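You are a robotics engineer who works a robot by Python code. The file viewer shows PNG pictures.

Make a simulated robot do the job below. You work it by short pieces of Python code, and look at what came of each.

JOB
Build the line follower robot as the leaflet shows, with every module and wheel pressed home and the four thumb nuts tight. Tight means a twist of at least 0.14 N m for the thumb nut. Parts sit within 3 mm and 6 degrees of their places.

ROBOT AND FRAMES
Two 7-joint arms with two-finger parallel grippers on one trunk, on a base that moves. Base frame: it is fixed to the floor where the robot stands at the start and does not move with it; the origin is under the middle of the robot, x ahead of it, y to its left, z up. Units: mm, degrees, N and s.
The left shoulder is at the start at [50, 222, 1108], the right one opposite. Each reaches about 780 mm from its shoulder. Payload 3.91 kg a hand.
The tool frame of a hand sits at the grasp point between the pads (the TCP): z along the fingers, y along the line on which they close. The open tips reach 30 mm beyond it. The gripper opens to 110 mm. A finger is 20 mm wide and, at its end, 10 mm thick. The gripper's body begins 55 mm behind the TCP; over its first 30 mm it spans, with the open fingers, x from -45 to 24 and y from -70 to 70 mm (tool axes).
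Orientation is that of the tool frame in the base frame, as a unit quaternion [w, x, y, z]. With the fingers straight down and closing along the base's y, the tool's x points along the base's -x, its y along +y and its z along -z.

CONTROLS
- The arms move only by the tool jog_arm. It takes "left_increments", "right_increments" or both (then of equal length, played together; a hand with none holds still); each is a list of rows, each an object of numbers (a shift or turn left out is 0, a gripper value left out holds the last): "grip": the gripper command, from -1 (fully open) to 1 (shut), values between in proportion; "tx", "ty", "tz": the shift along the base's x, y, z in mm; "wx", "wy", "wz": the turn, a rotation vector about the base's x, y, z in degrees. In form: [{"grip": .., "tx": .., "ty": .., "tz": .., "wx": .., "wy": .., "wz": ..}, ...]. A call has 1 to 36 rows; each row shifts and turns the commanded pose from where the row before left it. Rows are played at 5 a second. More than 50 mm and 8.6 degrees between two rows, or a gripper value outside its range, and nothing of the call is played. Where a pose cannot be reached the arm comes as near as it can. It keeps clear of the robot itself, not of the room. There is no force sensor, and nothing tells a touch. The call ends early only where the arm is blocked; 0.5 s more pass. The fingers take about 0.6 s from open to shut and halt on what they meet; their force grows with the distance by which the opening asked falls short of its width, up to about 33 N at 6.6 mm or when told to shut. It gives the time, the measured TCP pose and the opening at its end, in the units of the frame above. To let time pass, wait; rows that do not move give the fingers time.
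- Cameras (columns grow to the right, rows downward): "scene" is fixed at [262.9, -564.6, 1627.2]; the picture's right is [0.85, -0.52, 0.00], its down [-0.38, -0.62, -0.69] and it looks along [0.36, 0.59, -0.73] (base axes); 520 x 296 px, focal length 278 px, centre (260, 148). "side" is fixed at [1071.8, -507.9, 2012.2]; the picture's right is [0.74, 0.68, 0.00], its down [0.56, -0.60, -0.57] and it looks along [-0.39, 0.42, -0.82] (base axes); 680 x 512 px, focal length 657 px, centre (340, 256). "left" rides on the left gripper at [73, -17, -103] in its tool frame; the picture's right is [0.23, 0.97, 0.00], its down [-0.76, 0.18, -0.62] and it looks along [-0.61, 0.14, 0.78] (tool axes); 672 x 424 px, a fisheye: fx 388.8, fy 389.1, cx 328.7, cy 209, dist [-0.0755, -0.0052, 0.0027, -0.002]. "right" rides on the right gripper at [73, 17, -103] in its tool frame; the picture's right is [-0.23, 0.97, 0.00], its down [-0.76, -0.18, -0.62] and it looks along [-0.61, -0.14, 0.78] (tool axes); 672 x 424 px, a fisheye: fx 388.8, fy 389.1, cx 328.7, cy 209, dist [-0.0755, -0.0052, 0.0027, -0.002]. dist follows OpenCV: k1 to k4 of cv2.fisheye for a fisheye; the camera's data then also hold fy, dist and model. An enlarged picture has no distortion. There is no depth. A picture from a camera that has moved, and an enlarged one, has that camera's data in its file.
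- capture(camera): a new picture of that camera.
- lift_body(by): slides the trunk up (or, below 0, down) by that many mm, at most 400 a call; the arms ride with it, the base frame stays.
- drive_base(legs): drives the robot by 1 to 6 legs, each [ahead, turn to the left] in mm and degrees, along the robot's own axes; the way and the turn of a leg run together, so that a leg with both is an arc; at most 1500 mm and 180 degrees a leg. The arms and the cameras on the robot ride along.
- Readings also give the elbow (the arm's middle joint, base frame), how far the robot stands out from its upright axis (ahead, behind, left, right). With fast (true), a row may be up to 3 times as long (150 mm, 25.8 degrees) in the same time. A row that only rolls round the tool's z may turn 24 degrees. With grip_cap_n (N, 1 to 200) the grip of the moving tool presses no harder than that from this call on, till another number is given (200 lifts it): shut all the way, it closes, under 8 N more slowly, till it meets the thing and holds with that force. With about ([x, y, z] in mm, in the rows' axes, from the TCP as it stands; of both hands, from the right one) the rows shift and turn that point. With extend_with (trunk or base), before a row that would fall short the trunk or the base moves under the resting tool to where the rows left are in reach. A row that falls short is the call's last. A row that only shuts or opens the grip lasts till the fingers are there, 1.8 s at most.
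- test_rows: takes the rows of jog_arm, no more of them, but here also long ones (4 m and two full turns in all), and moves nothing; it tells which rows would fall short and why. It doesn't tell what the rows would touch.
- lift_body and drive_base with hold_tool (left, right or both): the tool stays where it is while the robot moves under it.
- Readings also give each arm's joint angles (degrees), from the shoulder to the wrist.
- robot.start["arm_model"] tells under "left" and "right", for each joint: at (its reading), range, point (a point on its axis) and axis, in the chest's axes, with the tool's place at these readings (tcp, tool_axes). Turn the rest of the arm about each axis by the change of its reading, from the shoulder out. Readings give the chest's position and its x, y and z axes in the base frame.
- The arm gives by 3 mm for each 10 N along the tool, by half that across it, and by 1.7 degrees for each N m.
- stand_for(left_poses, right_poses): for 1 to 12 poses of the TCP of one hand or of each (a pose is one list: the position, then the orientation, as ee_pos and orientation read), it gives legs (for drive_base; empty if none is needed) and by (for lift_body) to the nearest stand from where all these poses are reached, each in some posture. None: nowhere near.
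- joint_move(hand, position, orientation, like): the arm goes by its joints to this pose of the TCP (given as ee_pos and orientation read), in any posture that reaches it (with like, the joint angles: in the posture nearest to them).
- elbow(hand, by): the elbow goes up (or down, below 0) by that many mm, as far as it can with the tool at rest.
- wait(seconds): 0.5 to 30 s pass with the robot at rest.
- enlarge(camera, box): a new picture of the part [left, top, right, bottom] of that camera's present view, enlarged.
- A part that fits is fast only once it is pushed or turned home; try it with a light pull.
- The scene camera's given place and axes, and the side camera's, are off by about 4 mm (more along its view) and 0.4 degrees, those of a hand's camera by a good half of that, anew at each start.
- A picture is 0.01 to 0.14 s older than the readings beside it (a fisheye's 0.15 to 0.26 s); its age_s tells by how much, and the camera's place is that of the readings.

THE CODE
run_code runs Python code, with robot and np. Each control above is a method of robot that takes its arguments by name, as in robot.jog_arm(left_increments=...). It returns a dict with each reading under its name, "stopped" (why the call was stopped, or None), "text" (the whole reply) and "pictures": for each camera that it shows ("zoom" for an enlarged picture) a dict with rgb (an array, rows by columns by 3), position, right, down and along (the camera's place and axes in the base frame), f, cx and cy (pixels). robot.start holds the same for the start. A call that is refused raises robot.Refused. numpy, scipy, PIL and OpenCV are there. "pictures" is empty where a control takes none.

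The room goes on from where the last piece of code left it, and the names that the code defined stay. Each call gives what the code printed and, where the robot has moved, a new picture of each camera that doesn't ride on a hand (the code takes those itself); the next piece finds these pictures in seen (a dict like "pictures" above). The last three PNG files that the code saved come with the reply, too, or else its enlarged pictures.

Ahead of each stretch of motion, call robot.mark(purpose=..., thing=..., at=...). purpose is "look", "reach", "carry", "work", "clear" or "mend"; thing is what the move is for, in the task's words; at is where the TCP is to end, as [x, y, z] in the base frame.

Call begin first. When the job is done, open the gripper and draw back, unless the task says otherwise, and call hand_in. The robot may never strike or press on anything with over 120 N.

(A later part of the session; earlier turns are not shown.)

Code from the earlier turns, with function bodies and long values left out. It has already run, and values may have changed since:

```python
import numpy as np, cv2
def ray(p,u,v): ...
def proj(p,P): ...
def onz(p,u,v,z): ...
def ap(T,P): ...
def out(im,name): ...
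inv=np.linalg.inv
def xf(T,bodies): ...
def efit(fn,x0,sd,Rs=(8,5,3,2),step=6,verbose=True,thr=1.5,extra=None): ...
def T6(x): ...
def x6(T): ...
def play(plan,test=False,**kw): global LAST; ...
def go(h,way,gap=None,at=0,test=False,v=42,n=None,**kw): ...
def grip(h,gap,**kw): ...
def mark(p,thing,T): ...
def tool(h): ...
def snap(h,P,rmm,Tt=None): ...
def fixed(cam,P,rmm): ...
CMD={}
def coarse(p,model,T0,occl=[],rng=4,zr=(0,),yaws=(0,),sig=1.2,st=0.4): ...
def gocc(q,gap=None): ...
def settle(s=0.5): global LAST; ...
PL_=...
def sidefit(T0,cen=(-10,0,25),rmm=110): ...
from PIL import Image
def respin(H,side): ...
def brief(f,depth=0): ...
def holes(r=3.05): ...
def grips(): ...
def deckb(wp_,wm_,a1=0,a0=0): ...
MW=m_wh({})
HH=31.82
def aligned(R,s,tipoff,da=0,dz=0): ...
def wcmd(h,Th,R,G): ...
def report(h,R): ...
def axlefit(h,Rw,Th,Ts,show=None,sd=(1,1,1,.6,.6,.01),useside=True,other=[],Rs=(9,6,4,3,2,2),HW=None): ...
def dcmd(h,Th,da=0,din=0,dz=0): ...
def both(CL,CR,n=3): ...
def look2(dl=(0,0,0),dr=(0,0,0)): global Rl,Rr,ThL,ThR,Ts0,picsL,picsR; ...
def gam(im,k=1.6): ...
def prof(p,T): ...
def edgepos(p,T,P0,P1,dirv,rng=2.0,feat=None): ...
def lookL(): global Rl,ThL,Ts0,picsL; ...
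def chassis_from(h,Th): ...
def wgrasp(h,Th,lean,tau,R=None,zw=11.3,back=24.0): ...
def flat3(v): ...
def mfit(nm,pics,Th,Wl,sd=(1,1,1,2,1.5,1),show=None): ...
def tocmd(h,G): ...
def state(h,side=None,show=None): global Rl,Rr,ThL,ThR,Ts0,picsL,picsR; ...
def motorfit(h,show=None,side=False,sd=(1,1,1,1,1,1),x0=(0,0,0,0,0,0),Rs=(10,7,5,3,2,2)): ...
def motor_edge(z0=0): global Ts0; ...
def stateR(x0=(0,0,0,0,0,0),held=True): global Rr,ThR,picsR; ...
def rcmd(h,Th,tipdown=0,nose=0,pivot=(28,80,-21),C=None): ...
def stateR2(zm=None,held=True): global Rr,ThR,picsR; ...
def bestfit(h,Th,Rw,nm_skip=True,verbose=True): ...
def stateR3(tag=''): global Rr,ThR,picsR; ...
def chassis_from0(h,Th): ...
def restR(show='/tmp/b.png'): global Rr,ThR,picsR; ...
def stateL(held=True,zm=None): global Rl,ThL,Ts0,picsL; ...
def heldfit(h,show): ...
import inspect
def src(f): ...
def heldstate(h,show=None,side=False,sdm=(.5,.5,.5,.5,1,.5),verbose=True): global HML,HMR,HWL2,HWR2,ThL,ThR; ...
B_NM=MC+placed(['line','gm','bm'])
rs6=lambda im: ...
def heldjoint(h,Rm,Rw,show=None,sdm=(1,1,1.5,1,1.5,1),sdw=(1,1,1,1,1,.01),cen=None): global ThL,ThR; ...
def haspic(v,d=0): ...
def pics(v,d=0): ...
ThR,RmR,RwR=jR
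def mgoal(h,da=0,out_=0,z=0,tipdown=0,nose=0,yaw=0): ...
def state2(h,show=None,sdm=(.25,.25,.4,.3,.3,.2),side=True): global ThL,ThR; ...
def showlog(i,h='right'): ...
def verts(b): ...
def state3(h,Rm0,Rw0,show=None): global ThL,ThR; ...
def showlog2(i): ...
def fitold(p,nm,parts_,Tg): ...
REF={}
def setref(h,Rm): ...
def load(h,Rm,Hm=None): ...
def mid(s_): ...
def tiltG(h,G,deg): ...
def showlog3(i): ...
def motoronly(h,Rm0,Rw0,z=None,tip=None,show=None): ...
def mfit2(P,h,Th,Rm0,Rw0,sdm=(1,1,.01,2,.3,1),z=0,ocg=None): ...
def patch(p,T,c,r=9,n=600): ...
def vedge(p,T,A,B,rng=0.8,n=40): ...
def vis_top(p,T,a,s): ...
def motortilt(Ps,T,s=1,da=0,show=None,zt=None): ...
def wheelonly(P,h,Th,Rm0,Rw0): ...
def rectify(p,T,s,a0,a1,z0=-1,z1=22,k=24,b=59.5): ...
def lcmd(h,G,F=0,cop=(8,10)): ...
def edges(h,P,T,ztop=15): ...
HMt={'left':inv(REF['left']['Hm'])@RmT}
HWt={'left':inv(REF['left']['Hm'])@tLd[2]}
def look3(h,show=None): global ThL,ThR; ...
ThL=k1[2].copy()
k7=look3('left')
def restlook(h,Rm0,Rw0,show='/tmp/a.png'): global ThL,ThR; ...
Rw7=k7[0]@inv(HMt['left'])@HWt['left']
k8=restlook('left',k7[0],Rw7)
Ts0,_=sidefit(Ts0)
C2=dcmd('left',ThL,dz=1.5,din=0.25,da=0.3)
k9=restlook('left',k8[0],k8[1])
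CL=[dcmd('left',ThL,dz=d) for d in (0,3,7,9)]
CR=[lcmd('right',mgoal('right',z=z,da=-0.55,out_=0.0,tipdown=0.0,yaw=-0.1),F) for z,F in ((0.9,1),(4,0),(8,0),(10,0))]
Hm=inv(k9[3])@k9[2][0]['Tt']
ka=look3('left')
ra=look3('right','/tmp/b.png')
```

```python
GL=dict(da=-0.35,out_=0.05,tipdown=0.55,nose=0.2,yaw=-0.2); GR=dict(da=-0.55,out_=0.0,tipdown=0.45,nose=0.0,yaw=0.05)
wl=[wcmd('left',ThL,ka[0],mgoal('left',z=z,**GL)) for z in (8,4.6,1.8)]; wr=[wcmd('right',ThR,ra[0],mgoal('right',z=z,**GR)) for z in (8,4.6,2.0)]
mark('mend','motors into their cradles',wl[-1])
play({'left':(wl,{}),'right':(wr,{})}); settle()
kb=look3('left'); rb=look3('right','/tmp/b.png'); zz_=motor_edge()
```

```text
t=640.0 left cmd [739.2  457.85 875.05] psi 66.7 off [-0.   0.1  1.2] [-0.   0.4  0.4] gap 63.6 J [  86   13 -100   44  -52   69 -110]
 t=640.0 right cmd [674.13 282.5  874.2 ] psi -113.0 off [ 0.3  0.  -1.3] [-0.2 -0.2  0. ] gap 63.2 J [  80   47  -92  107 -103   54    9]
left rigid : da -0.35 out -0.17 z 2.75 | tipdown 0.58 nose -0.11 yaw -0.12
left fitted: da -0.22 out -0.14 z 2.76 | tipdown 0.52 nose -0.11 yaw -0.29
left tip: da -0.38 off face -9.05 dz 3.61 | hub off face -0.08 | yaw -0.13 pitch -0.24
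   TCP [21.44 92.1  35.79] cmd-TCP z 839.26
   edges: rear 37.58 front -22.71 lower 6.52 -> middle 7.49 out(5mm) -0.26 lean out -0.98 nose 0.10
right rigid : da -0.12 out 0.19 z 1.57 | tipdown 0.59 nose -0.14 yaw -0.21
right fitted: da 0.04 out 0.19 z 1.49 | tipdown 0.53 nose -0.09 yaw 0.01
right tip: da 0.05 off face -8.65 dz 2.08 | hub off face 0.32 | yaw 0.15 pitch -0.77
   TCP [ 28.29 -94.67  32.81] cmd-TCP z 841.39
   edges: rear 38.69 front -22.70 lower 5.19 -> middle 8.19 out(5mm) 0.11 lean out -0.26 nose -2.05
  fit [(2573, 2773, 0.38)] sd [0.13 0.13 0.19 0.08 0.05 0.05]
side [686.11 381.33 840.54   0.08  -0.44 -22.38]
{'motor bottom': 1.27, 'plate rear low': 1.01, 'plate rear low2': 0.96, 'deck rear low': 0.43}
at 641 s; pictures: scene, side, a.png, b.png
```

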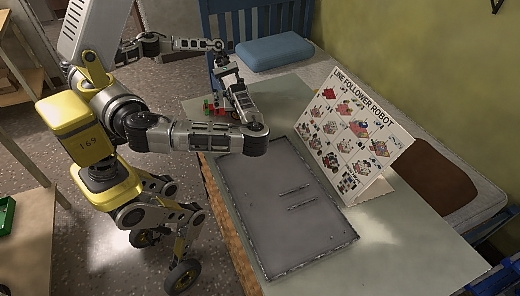

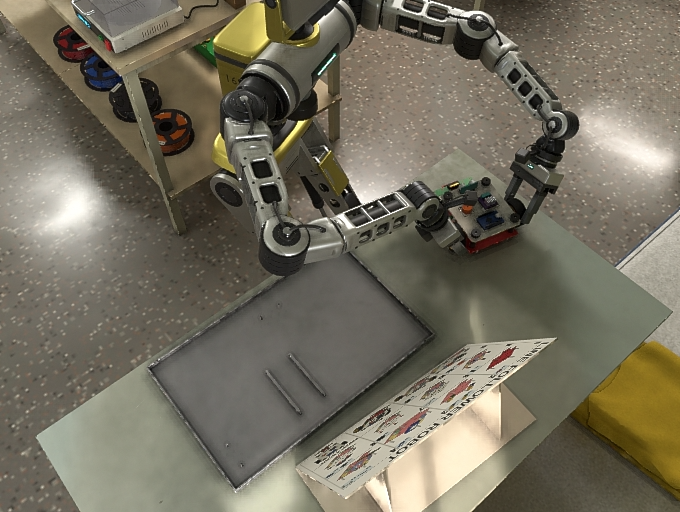

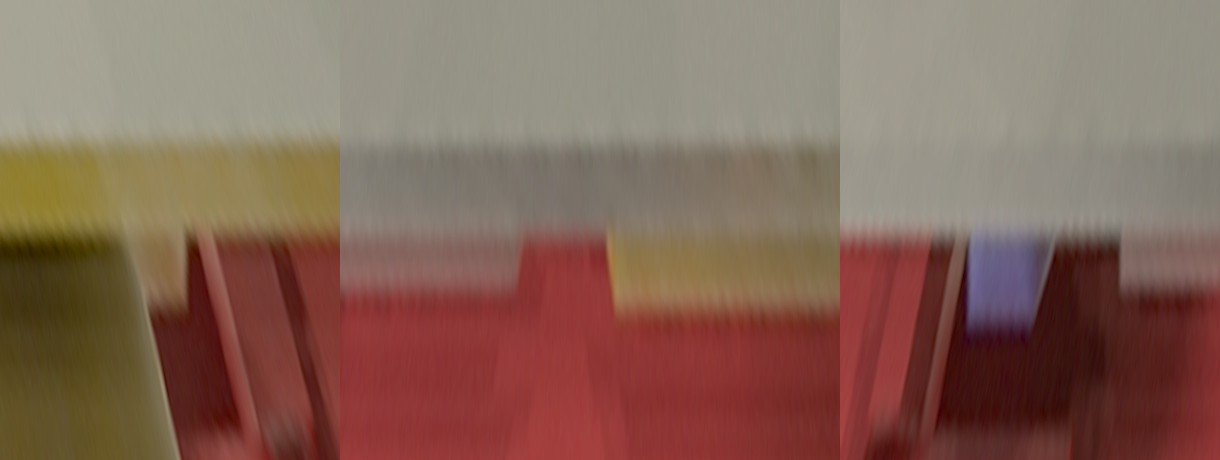

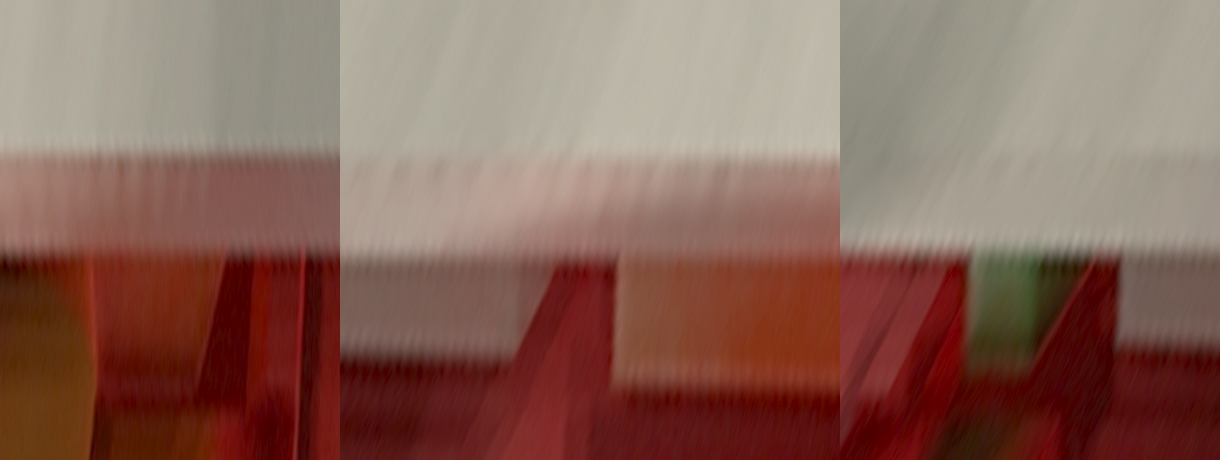

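```python
setref('left',kb[0]); setref('right',rb[0])
GL=dict(da=-0.55,out_=0.1,tipdown=0.6,nose=0.15,yaw=-0.05); GR=dict(da=-0.45,out_=0.05,tipdown=0.5,nose=0.0,yaw=-0.05)
wl=[lcmd('left',mgoal('left',z=z,**GL),F) for z,F in ((1.6,0),(0.5,0),(-0.35,1.5))]; wr=[lcmd('right',mgoal('right',z=z,**GR),F) for z,F in ((1.4,0),(0.5,0),(-0.1,1.5))]
mark('work','press the motors home',wl[-1])
play({'left':(wl,{}),'right':(wr,{})}); settle()
kc=look3('left'); rc=look3('right','/tmp/b.png'); zz_=motor_edge()
```

```text
t=641.4 left cmd [738.94 458.28 871.65] psi 66.7 off [0.1 0.1 3.1] [-0.3 -0.   0.4] gap 63.6 J [  86   14 -100   45  -52   69 -110]
 t=641.4 right cmd [673.93 282.75 872.14] psi -112.8 off [ 0.3  0.7 -0.2] [ 0.1 -0.3  0.3] gap 63.2 J [  80   47  -92  107 -103   53    8]
left rigid : da -0.45 out -0.13 z 0.63 | tipdown 0.66 nose 0.53 yaw -0.07
left fitted: da -0.33 out -0.11 z 0.64 | tipdown 0.60 nose 0.54 yaw -0.25
left tip: da -0.70 off face -9.02 dz 2.09 | hub off face -0.05 | yaw -0.15 pitch -0.27
   TCP [20.93 92.11 33.87] cmd-TCP z 837.78
   edges: rear 37.24 front -22.75 lower 4.16 -> middle 7.36 out(5mm) -0.35 lean out 0.22 nose 1.01
right rigid : da -0.37 out -0.21 z 0.97 | tipdown 0.18 nose -0.07 yaw 0.23
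right fitted: da -0.16 out -0.23 z 0.90 | tipdown 0.10 nose -0.02 yaw 0.38
right tip: da -0.18 off face -9.15 dz 1.54 | hub off face -0.18 | yaw -0.24 pitch -0.30
   TCP [ 28.35 -94.33  31.92] cmd-TCP z 840.22
   edges: rear 38.34 front -22.38 lower 6.64 -> middle 7.72 out(5mm) -0.15 lean out 1.42 nose -4.50
  fit [(2584, 2802, 0.38)] sd [0.13 0.13 0.19 0.08 0.05 0.05]
side [686.04 381.38 840.55   0.05  -0.44 -22.45]
{'motor bottom': 1.11, 'plate rear low': 0.98, 'plate rear low2': 0.94, 'deck rear low': 0.43}
at 642 s; pictures: scene, side, a.png, b.png
```

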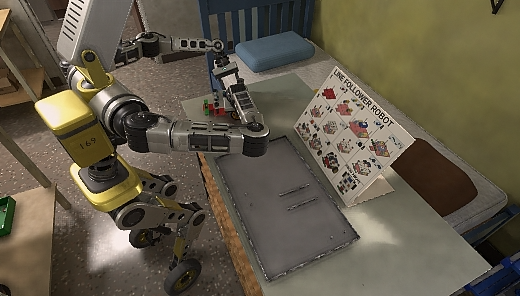

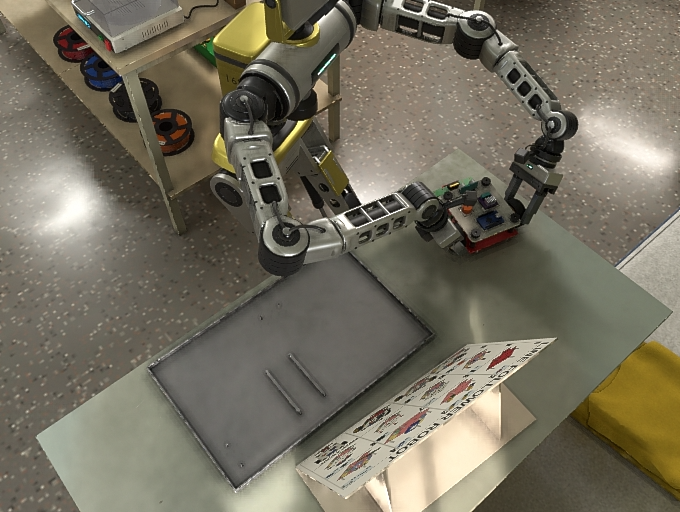

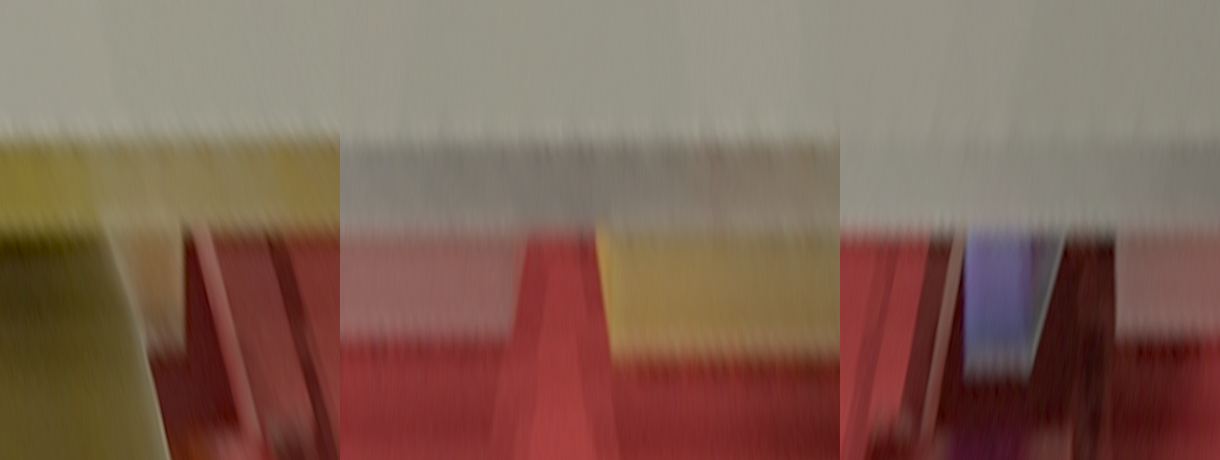

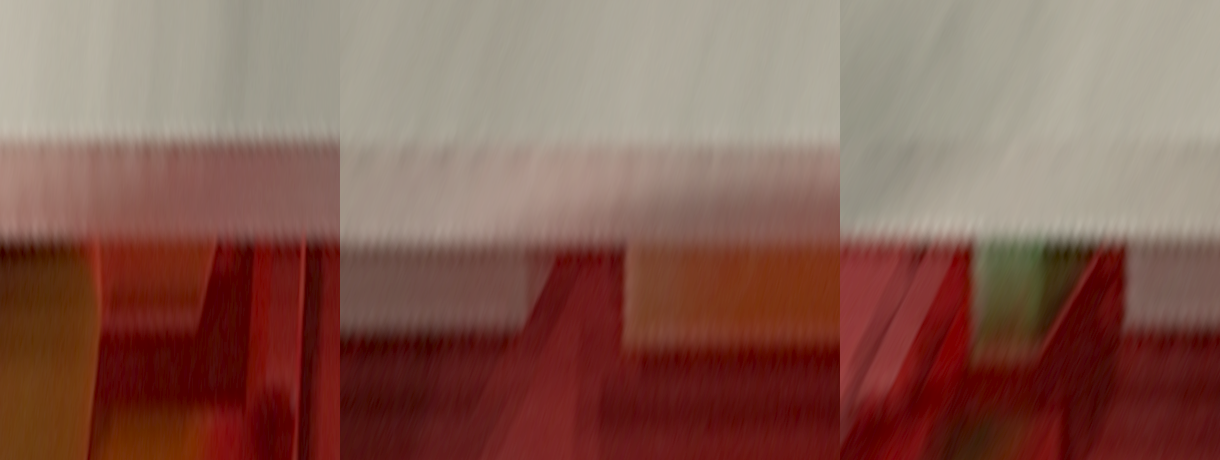

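```python
GL=dict(da=-0.25,out_=-0.1,tipdown=0.6,nose=-0.1,yaw=-0.05); GR=dict(da=-0.4,out_=0.0,tipdown=0.45,nose=0.0,yaw=-0.15)
both(lcmd('left',mgoal('left',z=0.4,**GL),12,cop=(8,8)),lcmd('right',mgoal('right',z=0.6,**GR),13,cop=(8,8)),n=3)
kd=look3('left'); rd=look3('right','/tmp/b.png'); zz_=motor_edge()
```

```text
t=642.8 left cmd [739.28 457.93 869.71] psi 66.5 off [-0.5 -1.3  3.8] [-0.6  0.3  0.4] gap 63.6 J [  86   13 -100   44  -52   69 -110]
 t=642.8 right cmd [673.9  282.76 869.93] psi -112.9 off [-0.1  0.5  1.8] [ 0.4 -0.2  0.2] gap 63.2 J [  80   47  -92  107 -103   53    9]
left rigid : da -0.38 out 0.18 z -0.31 | tipdown 0.75 nose 0.29 yaw -0.09
left fitted: da -0.27 out 0.20 z -0.29 | tipdown 0.69 nose 0.30 yaw -0.29
left tip: da -0.74 off face -9.10 dz 1.49 | hub off face -0.13 | yaw -0.70 pitch 0.23
   TCP [21.15 92.36 32.95] cmd-TCP z 836.77
   edges: rear 37.82 front -23.16 lower 0.92 -> middle 7.34 out(5mm) -0.04 lean out -0.97 nose -0.53
right rigid : da -0.38 out 0.28 z 0.42 | tipdown 0.59 nose 0.10 yaw -0.06
right fitted: da -0.12 out 0.25 z 0.33 | tipdown 0.54 nose 0.16 yaw 0.19
right tip: da -0.23 off face -8.69 dz 1.18 | hub off face 0.28 | yaw -0.01 pitch -0.57
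   TCP [ 28.02 -94.71  31.75] cmd-TCP z 838.18
   edges: rear 38.57 front -23.32 lower 5.72 -> middle 8.15 out(5mm) 0.29 lean out 1.36 nose -5.84
  fit [(2577, 2790, 0.39)] sd [0.13 0.13 0.19 0.08 0.05 0.05]
side [686.04 381.38 840.55   0.06  -0.44 -22.46]
{'motor bottom': 0.71, 'plate rear low': 0.99, 'plate rear low2': 0.94, 'deck rear low': 0.42}
at 643 s; pictures: scene, side, a.png, b.png
```

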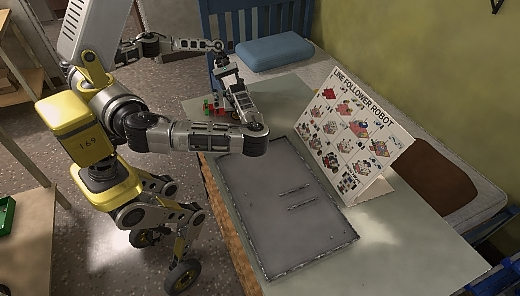

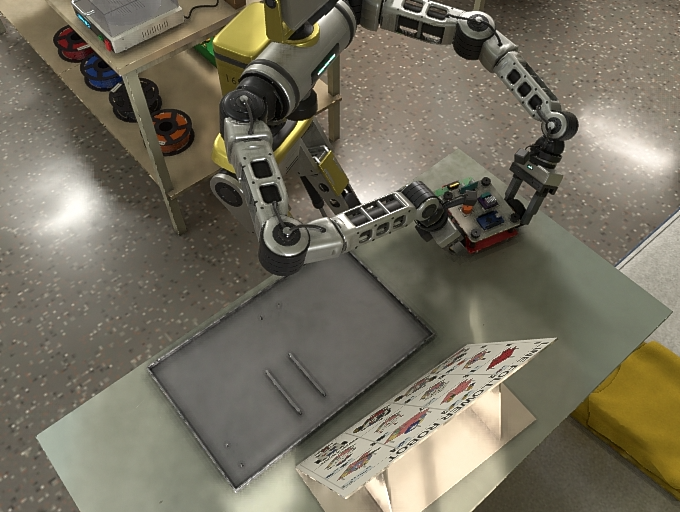

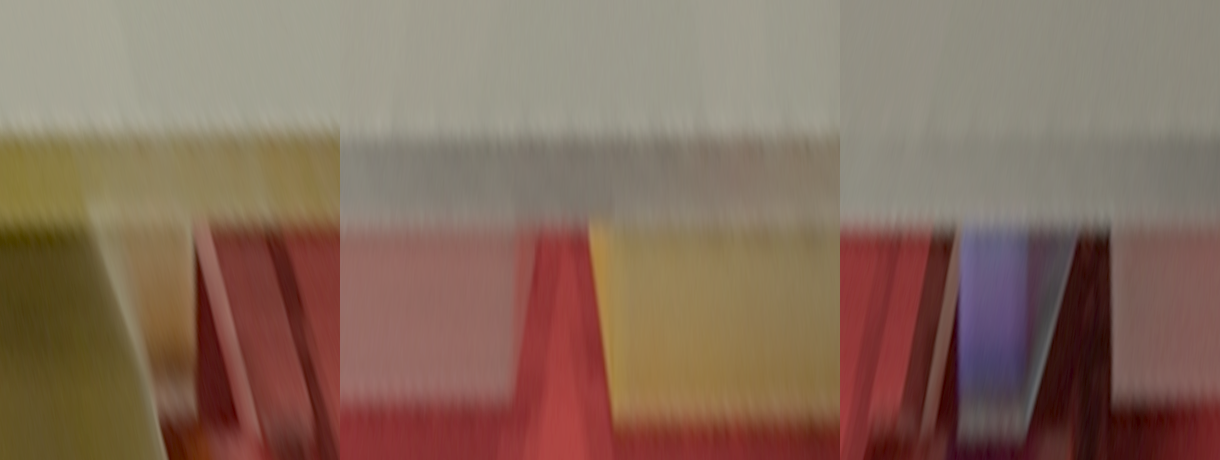

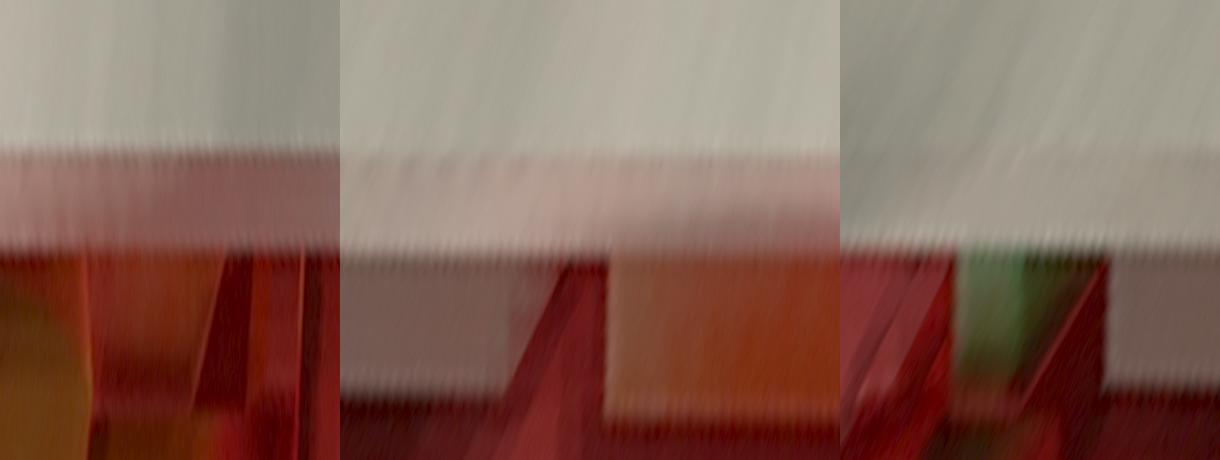

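```python
GR=dict(da=-0.4,out_=0.1,tipdown=0.6,nose=0.0,yaw=-0.1)
go('right',[lcmd('right',mgoal('right',z=0.4,**GR),5,cop=(16,18))],n=2); settle()
re_=look3('right','/tmp/b.png'); zz_=motor_edge(); ke=look3('left')
```

```text
t=644.0 right cmd [673.94 282.74 871.84] psi -112.9 off [-0.5 -0.5  0.5] [ 0.2 -0.5  0.2] gap 63.2 J [  80   47  -92  107 -103   53    9]
right rigid : da -0.38 out 0.30 z 0.98 | tipdown 0.29 nose 0.09 yaw -0.12
right fitted: da -0.09 out 0.27 z 0.91 | tipdown 0.24 nose 0.14 yaw 0.13
right tip: da -0.21 off face -8.66 dz 1.88 | hub off face 0.31 | yaw 0.04 pitch -0.08
   TCP [ 27.98 -94.91  32.06] cmd-TCP z 839.78
   edges: rear 38.46 front -23.50 lower 1.49 -> middle 8.06 out(5mm) 0.33 lean out 2.04 nose -9.21
  fit [(2591, 2808, 0.39)] sd [0.13 0.13 0.19 0.08 0.05 0.05]
side [686.05 381.4  840.55   0.08  -0.45 -22.47]
{'motor bottom': 1.24, 'plate rear low': 0.99, 'plate rear low2': 0.94, 'deck rear low': 0.44}
left rigid : da -0.35 out 0.21 z -0.30 | tipdown 0.77 nose 0.28 yaw -0.10
left fitted: da -0.23 out 0.23 z -0.30 | tipdown 0.71 nose 0.29 yaw -0.30
left tip: da -0.75 off face -9.07 dz 1.60 | hub off face -0.10 | yaw -0.76 pitch 0.21
   TCP [21.2  92.38 32.97] cmd-TCP z 836.74
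   edges: rear 37.93 front -23.13 lower 0.69 -> middle 7.41 out(5mm) -0.01 lean out -0.92 nose 0.27
at 644 s; pictures: scene, side, b.png, a.png
```

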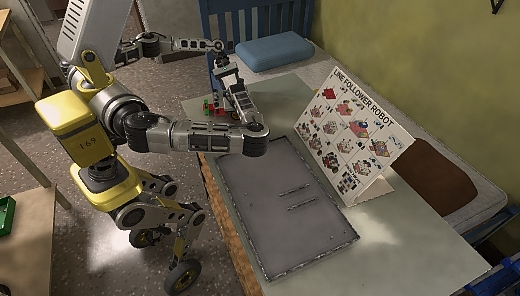

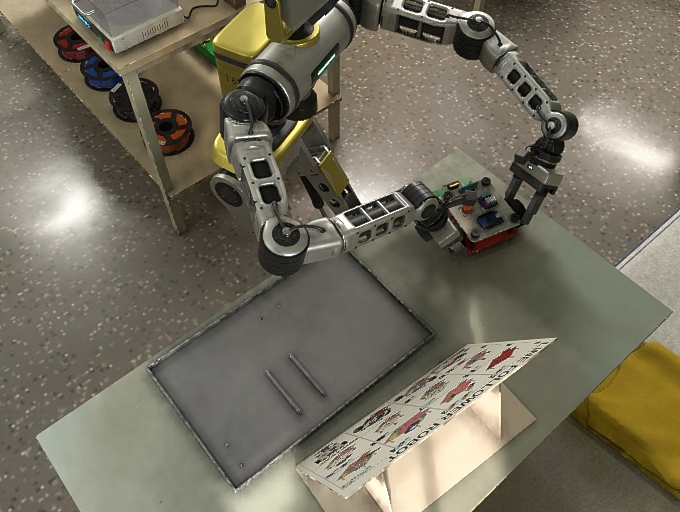

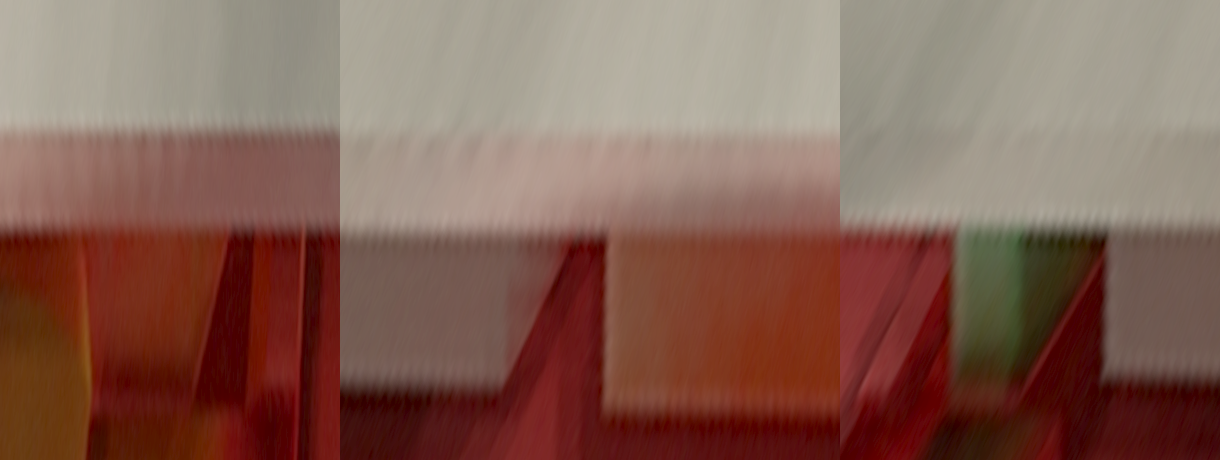

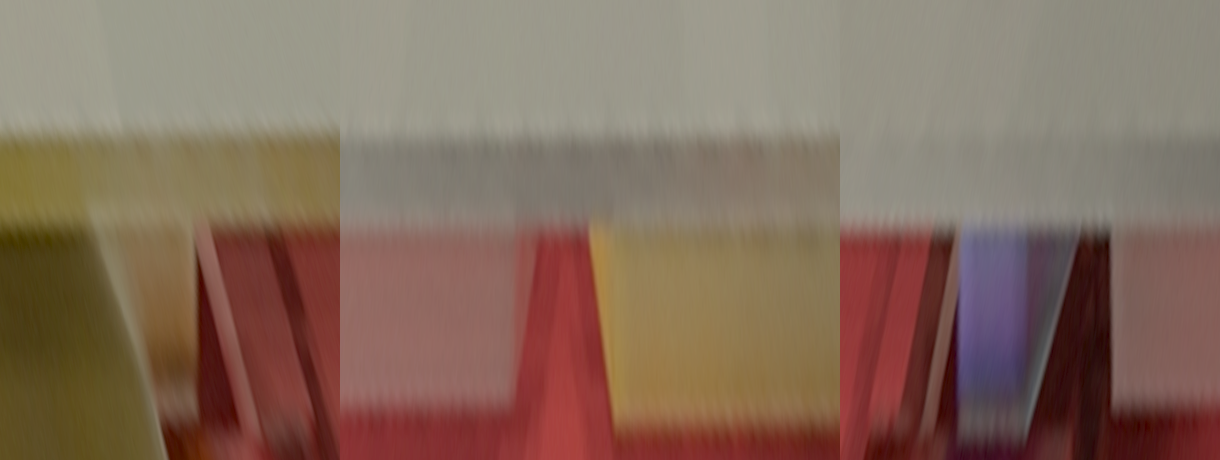

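```python
S=robot.capture(camera='side')['pictures']['side']
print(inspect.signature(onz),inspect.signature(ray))
def onplane(p,u,z):
    d=np.array(p['along'])+(u[0]-p['cx'])/p['f']*np.array(p['right'])+(u[1]-p['cy'])/p['f']*np.array(p['down']); c=np.array(p['position']); return c+d*(z-c[2])/d[2]
zs=fixed('side',ap(Ts0,(0,60,-22)),260); print(zs['position'])
for u in ((455,147),(672,315),(37,437),(560,228)):
    X=onplane(dict(S,position=zs['position'],right=S['right'],down=S['down'],along=S['along']),u,818); print(u,np.round(X),np.round(ap(inv(Ts0),X)))
im=zs['rgb'].copy()
for a in range(-200,201,50):
    for b in range(-150,251,50):
        u=proj(zs,ap(Ts0,np.array([[a,b,-22.2]])))[0].astype(int); cv2.circle(im,(int(u[0]),int(u[1])),2,(0,255,255),-1); cv2.putText(im,'%d,%d'%(a,b),(int(u[0])+2,int(u[1])-2),0,0.3,(255,255,0),1)
out(np.array(Image.fromarray(im).resize((im.shape[1]*2,im.shape[0]*2),Image.LANCZOS)),'/tmp/a.png')
```

```text
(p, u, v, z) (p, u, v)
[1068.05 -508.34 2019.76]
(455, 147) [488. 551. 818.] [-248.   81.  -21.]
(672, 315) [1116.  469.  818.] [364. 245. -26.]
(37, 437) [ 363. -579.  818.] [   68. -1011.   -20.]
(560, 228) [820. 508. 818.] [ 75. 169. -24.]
at 644 s; pictures: a.png
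```

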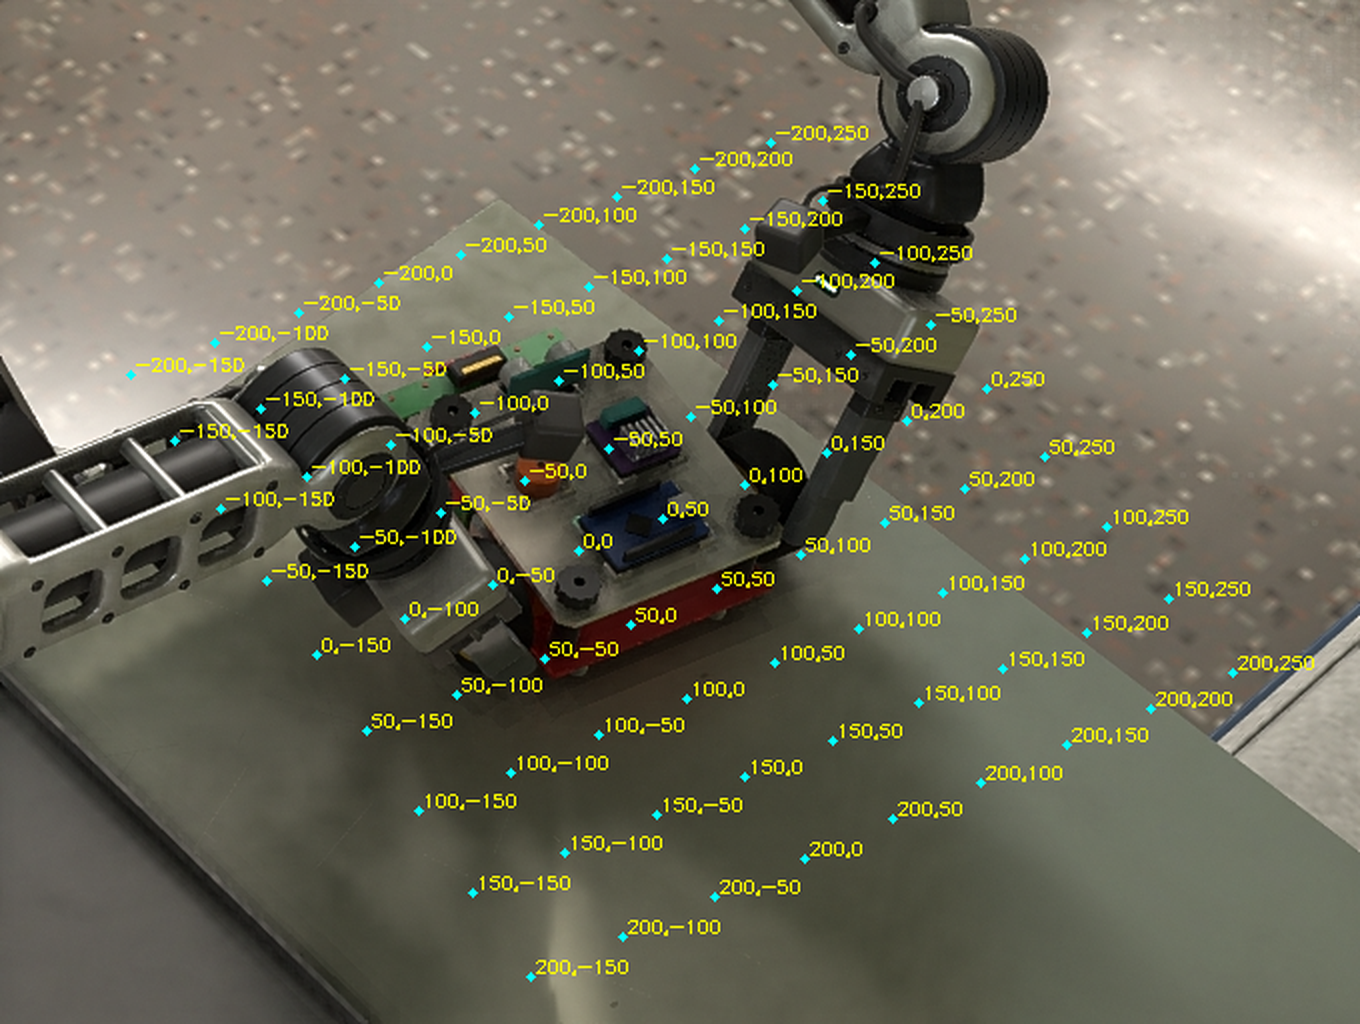

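View /tmp/a.png

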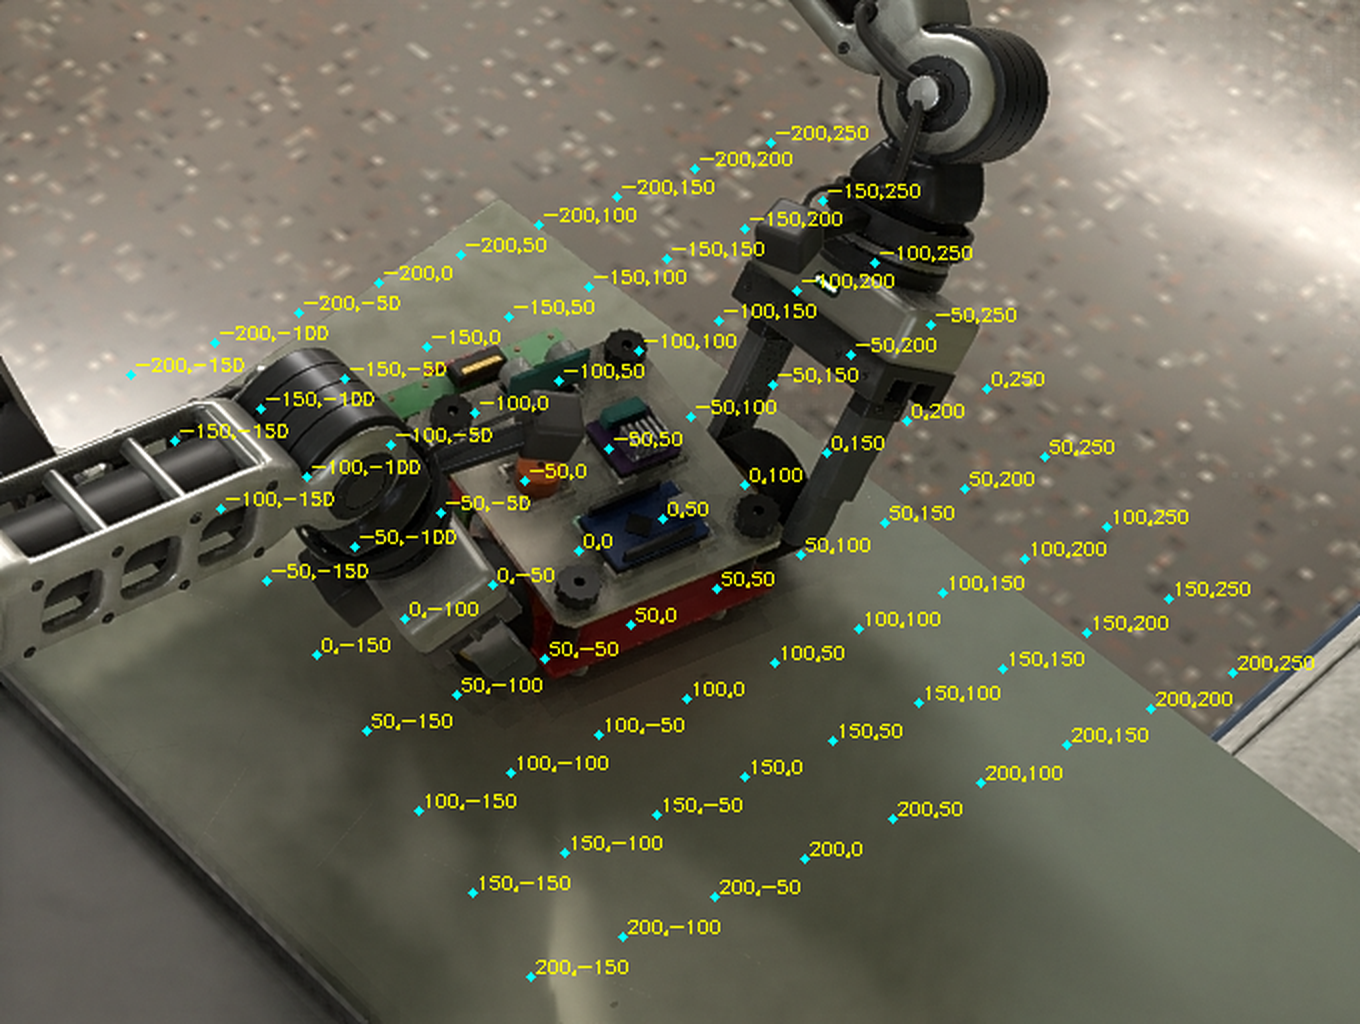

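```python
import inspect
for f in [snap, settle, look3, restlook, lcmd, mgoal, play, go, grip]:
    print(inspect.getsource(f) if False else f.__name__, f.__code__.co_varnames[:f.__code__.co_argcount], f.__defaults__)
r=robot.enlarge(camera="side", box=[230,150,430,300])
r2=robot.capture(camera="left"); r3=robot.capture(camera="right"); r4=robot.capture(camera="side")
from PIL import Image
Image.fromarray(r4["pictures"]["side"]["rgb"]).save("/tmp/s.png")
Image.fromarray(r2["pictures"]["left"]["rgb"]).save("/tmp/l.png")
Image.fromarray(r3["pictures"]["right"]["rgb"]).save("/tmp/r.png")
print(r4["text"][:1500])
```

```text
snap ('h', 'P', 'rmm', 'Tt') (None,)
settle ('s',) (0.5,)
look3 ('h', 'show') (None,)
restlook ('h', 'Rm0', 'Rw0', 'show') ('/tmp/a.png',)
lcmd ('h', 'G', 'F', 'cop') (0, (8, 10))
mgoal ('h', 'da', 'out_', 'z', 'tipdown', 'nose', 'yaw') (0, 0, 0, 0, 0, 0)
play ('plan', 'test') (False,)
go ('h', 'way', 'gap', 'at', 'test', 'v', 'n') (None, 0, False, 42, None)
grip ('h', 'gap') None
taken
at 644 s; pictures: s.png, l.png, r.png
```

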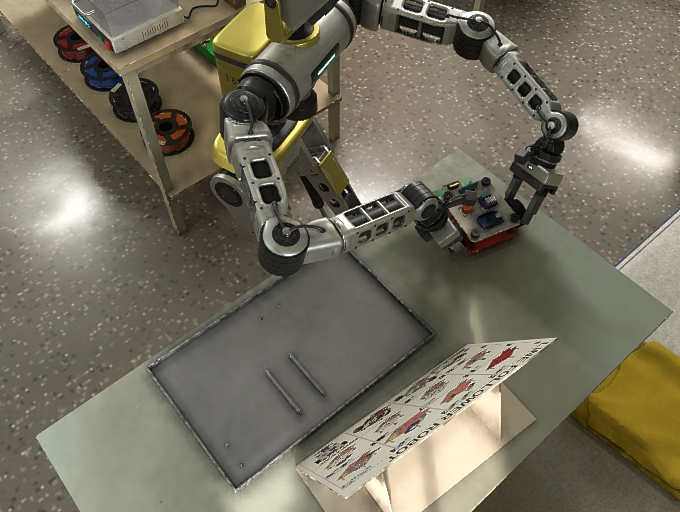

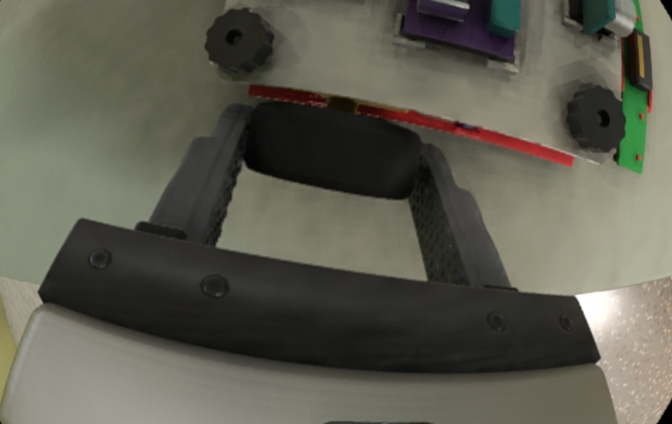

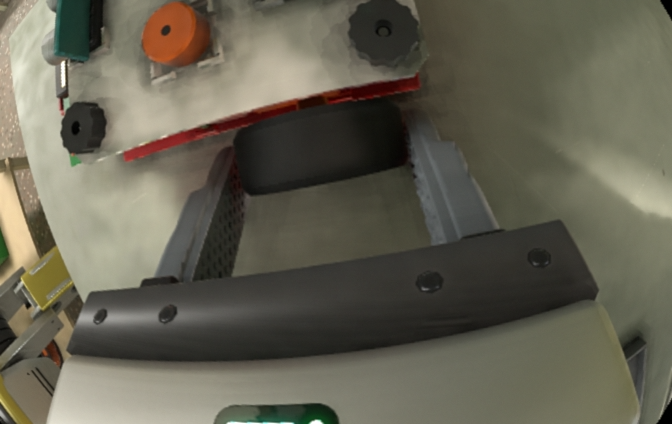

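```python
r=robot.enlarge(camera="scene", box=[270,60,400,160])
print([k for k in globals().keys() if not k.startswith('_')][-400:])
import os
print(sorted(os.listdir('/tmp')))
```

```text
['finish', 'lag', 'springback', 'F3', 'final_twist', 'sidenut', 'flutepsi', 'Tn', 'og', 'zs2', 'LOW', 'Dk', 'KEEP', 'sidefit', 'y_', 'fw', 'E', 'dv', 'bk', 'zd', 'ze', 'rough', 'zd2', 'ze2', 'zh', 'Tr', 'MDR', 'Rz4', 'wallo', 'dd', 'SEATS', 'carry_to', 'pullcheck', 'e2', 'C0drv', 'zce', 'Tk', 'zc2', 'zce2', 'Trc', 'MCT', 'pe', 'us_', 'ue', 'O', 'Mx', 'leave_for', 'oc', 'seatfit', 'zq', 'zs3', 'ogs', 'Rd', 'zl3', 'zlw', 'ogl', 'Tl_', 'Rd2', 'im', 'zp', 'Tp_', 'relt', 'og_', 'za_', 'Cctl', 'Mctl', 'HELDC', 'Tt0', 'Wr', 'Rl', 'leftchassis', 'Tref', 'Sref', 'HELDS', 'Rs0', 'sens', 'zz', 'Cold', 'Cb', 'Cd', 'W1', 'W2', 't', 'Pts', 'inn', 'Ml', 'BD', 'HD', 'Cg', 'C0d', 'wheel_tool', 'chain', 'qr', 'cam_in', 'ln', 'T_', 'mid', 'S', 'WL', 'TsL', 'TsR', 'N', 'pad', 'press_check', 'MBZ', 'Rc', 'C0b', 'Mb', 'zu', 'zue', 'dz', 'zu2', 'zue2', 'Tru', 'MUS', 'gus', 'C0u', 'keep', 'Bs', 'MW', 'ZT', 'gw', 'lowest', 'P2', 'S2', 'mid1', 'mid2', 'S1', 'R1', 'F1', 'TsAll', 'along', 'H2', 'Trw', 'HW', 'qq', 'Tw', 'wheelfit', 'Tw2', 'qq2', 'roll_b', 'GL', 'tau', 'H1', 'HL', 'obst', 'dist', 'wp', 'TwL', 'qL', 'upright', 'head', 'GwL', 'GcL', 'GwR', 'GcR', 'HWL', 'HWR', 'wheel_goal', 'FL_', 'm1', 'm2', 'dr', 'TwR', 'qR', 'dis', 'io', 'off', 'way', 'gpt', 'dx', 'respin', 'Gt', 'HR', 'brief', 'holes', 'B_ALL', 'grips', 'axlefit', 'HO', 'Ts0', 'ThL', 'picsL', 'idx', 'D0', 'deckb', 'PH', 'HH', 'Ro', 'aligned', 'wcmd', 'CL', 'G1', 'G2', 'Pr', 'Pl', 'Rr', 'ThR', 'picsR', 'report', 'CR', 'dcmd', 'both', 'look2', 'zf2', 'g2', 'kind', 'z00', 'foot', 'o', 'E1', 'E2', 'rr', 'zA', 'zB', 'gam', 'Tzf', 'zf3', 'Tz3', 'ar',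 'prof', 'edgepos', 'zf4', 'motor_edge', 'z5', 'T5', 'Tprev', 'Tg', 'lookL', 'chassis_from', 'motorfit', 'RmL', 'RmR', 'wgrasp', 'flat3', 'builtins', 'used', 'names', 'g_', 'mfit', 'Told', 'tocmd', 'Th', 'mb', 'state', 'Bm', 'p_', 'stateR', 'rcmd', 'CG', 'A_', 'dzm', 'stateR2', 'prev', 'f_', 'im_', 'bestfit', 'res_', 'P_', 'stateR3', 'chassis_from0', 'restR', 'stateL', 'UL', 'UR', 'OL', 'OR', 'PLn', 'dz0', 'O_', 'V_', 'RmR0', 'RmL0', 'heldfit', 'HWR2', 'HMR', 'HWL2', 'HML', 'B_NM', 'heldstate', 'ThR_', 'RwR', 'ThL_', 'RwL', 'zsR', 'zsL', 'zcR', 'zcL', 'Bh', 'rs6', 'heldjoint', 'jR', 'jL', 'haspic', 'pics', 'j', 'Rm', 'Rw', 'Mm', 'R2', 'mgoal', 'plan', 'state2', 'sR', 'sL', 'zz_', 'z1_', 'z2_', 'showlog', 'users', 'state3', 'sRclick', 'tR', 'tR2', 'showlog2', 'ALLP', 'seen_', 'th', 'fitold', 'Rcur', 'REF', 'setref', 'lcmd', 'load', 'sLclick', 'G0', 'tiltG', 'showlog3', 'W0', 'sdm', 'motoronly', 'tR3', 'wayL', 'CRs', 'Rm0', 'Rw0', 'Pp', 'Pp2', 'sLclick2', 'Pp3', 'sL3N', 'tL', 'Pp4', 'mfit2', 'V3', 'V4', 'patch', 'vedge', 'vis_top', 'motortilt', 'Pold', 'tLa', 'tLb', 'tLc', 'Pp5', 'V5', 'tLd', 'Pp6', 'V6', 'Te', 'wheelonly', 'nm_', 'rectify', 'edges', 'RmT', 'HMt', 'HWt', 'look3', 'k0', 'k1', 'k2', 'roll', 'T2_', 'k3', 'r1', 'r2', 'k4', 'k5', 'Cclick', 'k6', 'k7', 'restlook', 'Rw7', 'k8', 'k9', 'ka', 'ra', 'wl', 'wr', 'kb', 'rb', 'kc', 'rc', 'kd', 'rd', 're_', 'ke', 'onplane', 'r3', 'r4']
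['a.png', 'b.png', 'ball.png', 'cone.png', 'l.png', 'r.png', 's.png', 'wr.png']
at 644 s; pictures: 2428_zoom.png
```

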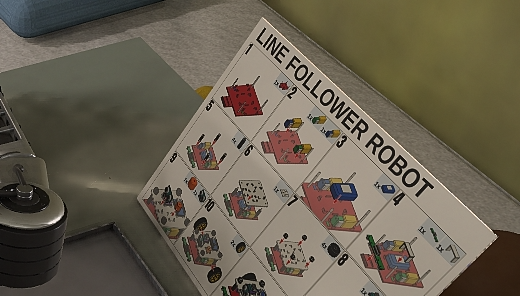

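```python
import dis, io, contextlib
kL=look3('left','/tmp/a.png'); kR=look3('right','/tmp/b.png')
print(CMD['left'].round(3), CMD['right'].round(3))
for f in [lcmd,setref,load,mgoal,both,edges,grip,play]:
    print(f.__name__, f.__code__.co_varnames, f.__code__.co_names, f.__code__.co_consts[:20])
print({k:(type(v),) for k,v in REF.items()})
```

```text
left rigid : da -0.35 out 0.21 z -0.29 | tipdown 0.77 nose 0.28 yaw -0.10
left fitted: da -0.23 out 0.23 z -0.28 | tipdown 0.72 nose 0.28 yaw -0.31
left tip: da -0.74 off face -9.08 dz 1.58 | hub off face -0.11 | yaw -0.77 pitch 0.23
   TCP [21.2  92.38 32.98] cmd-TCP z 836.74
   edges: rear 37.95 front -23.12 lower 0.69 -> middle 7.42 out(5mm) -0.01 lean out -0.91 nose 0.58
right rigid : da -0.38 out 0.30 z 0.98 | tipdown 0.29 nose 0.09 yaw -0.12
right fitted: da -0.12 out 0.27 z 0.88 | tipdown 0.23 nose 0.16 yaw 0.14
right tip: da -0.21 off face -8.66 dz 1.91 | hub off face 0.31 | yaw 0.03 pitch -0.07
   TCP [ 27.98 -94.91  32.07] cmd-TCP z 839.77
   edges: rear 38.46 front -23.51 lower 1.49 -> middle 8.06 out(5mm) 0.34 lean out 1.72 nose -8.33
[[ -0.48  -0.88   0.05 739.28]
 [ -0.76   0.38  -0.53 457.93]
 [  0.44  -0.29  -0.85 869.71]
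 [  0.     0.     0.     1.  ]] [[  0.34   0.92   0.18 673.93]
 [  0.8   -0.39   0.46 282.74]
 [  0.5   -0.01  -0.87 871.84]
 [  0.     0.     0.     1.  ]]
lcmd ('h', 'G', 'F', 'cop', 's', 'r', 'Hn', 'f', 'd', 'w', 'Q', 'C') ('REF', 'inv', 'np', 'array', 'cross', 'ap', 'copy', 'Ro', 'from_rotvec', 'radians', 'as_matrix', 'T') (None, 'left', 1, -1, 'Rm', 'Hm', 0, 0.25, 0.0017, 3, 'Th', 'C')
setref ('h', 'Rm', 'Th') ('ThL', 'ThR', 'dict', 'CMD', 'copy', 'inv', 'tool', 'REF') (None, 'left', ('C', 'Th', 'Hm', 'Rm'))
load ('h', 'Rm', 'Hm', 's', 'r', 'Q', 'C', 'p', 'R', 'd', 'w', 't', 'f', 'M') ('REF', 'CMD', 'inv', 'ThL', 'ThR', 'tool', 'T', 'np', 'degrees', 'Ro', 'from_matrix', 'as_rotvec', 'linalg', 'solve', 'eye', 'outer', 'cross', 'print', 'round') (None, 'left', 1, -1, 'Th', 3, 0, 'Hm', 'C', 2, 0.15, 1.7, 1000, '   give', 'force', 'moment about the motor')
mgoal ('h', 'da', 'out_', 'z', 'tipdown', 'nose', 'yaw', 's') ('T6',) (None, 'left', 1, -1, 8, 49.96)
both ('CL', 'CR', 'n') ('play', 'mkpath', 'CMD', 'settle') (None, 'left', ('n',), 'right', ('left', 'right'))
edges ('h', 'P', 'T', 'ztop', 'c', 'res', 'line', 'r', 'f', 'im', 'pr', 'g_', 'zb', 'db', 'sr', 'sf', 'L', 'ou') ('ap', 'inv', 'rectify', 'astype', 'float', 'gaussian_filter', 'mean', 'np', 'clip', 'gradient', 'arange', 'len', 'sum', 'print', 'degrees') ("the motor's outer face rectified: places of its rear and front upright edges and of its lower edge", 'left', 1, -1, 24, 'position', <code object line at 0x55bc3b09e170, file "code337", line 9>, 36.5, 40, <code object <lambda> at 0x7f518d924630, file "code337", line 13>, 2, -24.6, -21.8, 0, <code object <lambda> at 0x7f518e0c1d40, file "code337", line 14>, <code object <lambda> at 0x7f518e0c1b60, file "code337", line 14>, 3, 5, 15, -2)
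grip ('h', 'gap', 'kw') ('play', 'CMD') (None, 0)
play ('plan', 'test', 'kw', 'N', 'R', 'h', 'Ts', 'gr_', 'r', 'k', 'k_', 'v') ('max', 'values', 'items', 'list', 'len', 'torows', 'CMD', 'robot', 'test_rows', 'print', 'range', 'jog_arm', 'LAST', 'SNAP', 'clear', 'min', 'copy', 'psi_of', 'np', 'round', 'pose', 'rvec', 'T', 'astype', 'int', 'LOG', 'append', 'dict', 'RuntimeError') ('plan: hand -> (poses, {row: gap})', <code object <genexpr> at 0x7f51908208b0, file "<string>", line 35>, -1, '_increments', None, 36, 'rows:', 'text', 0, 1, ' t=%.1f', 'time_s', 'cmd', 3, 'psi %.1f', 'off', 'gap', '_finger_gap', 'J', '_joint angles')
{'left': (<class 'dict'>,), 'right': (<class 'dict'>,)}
at 644 s; pictures: a.png, b.png
```

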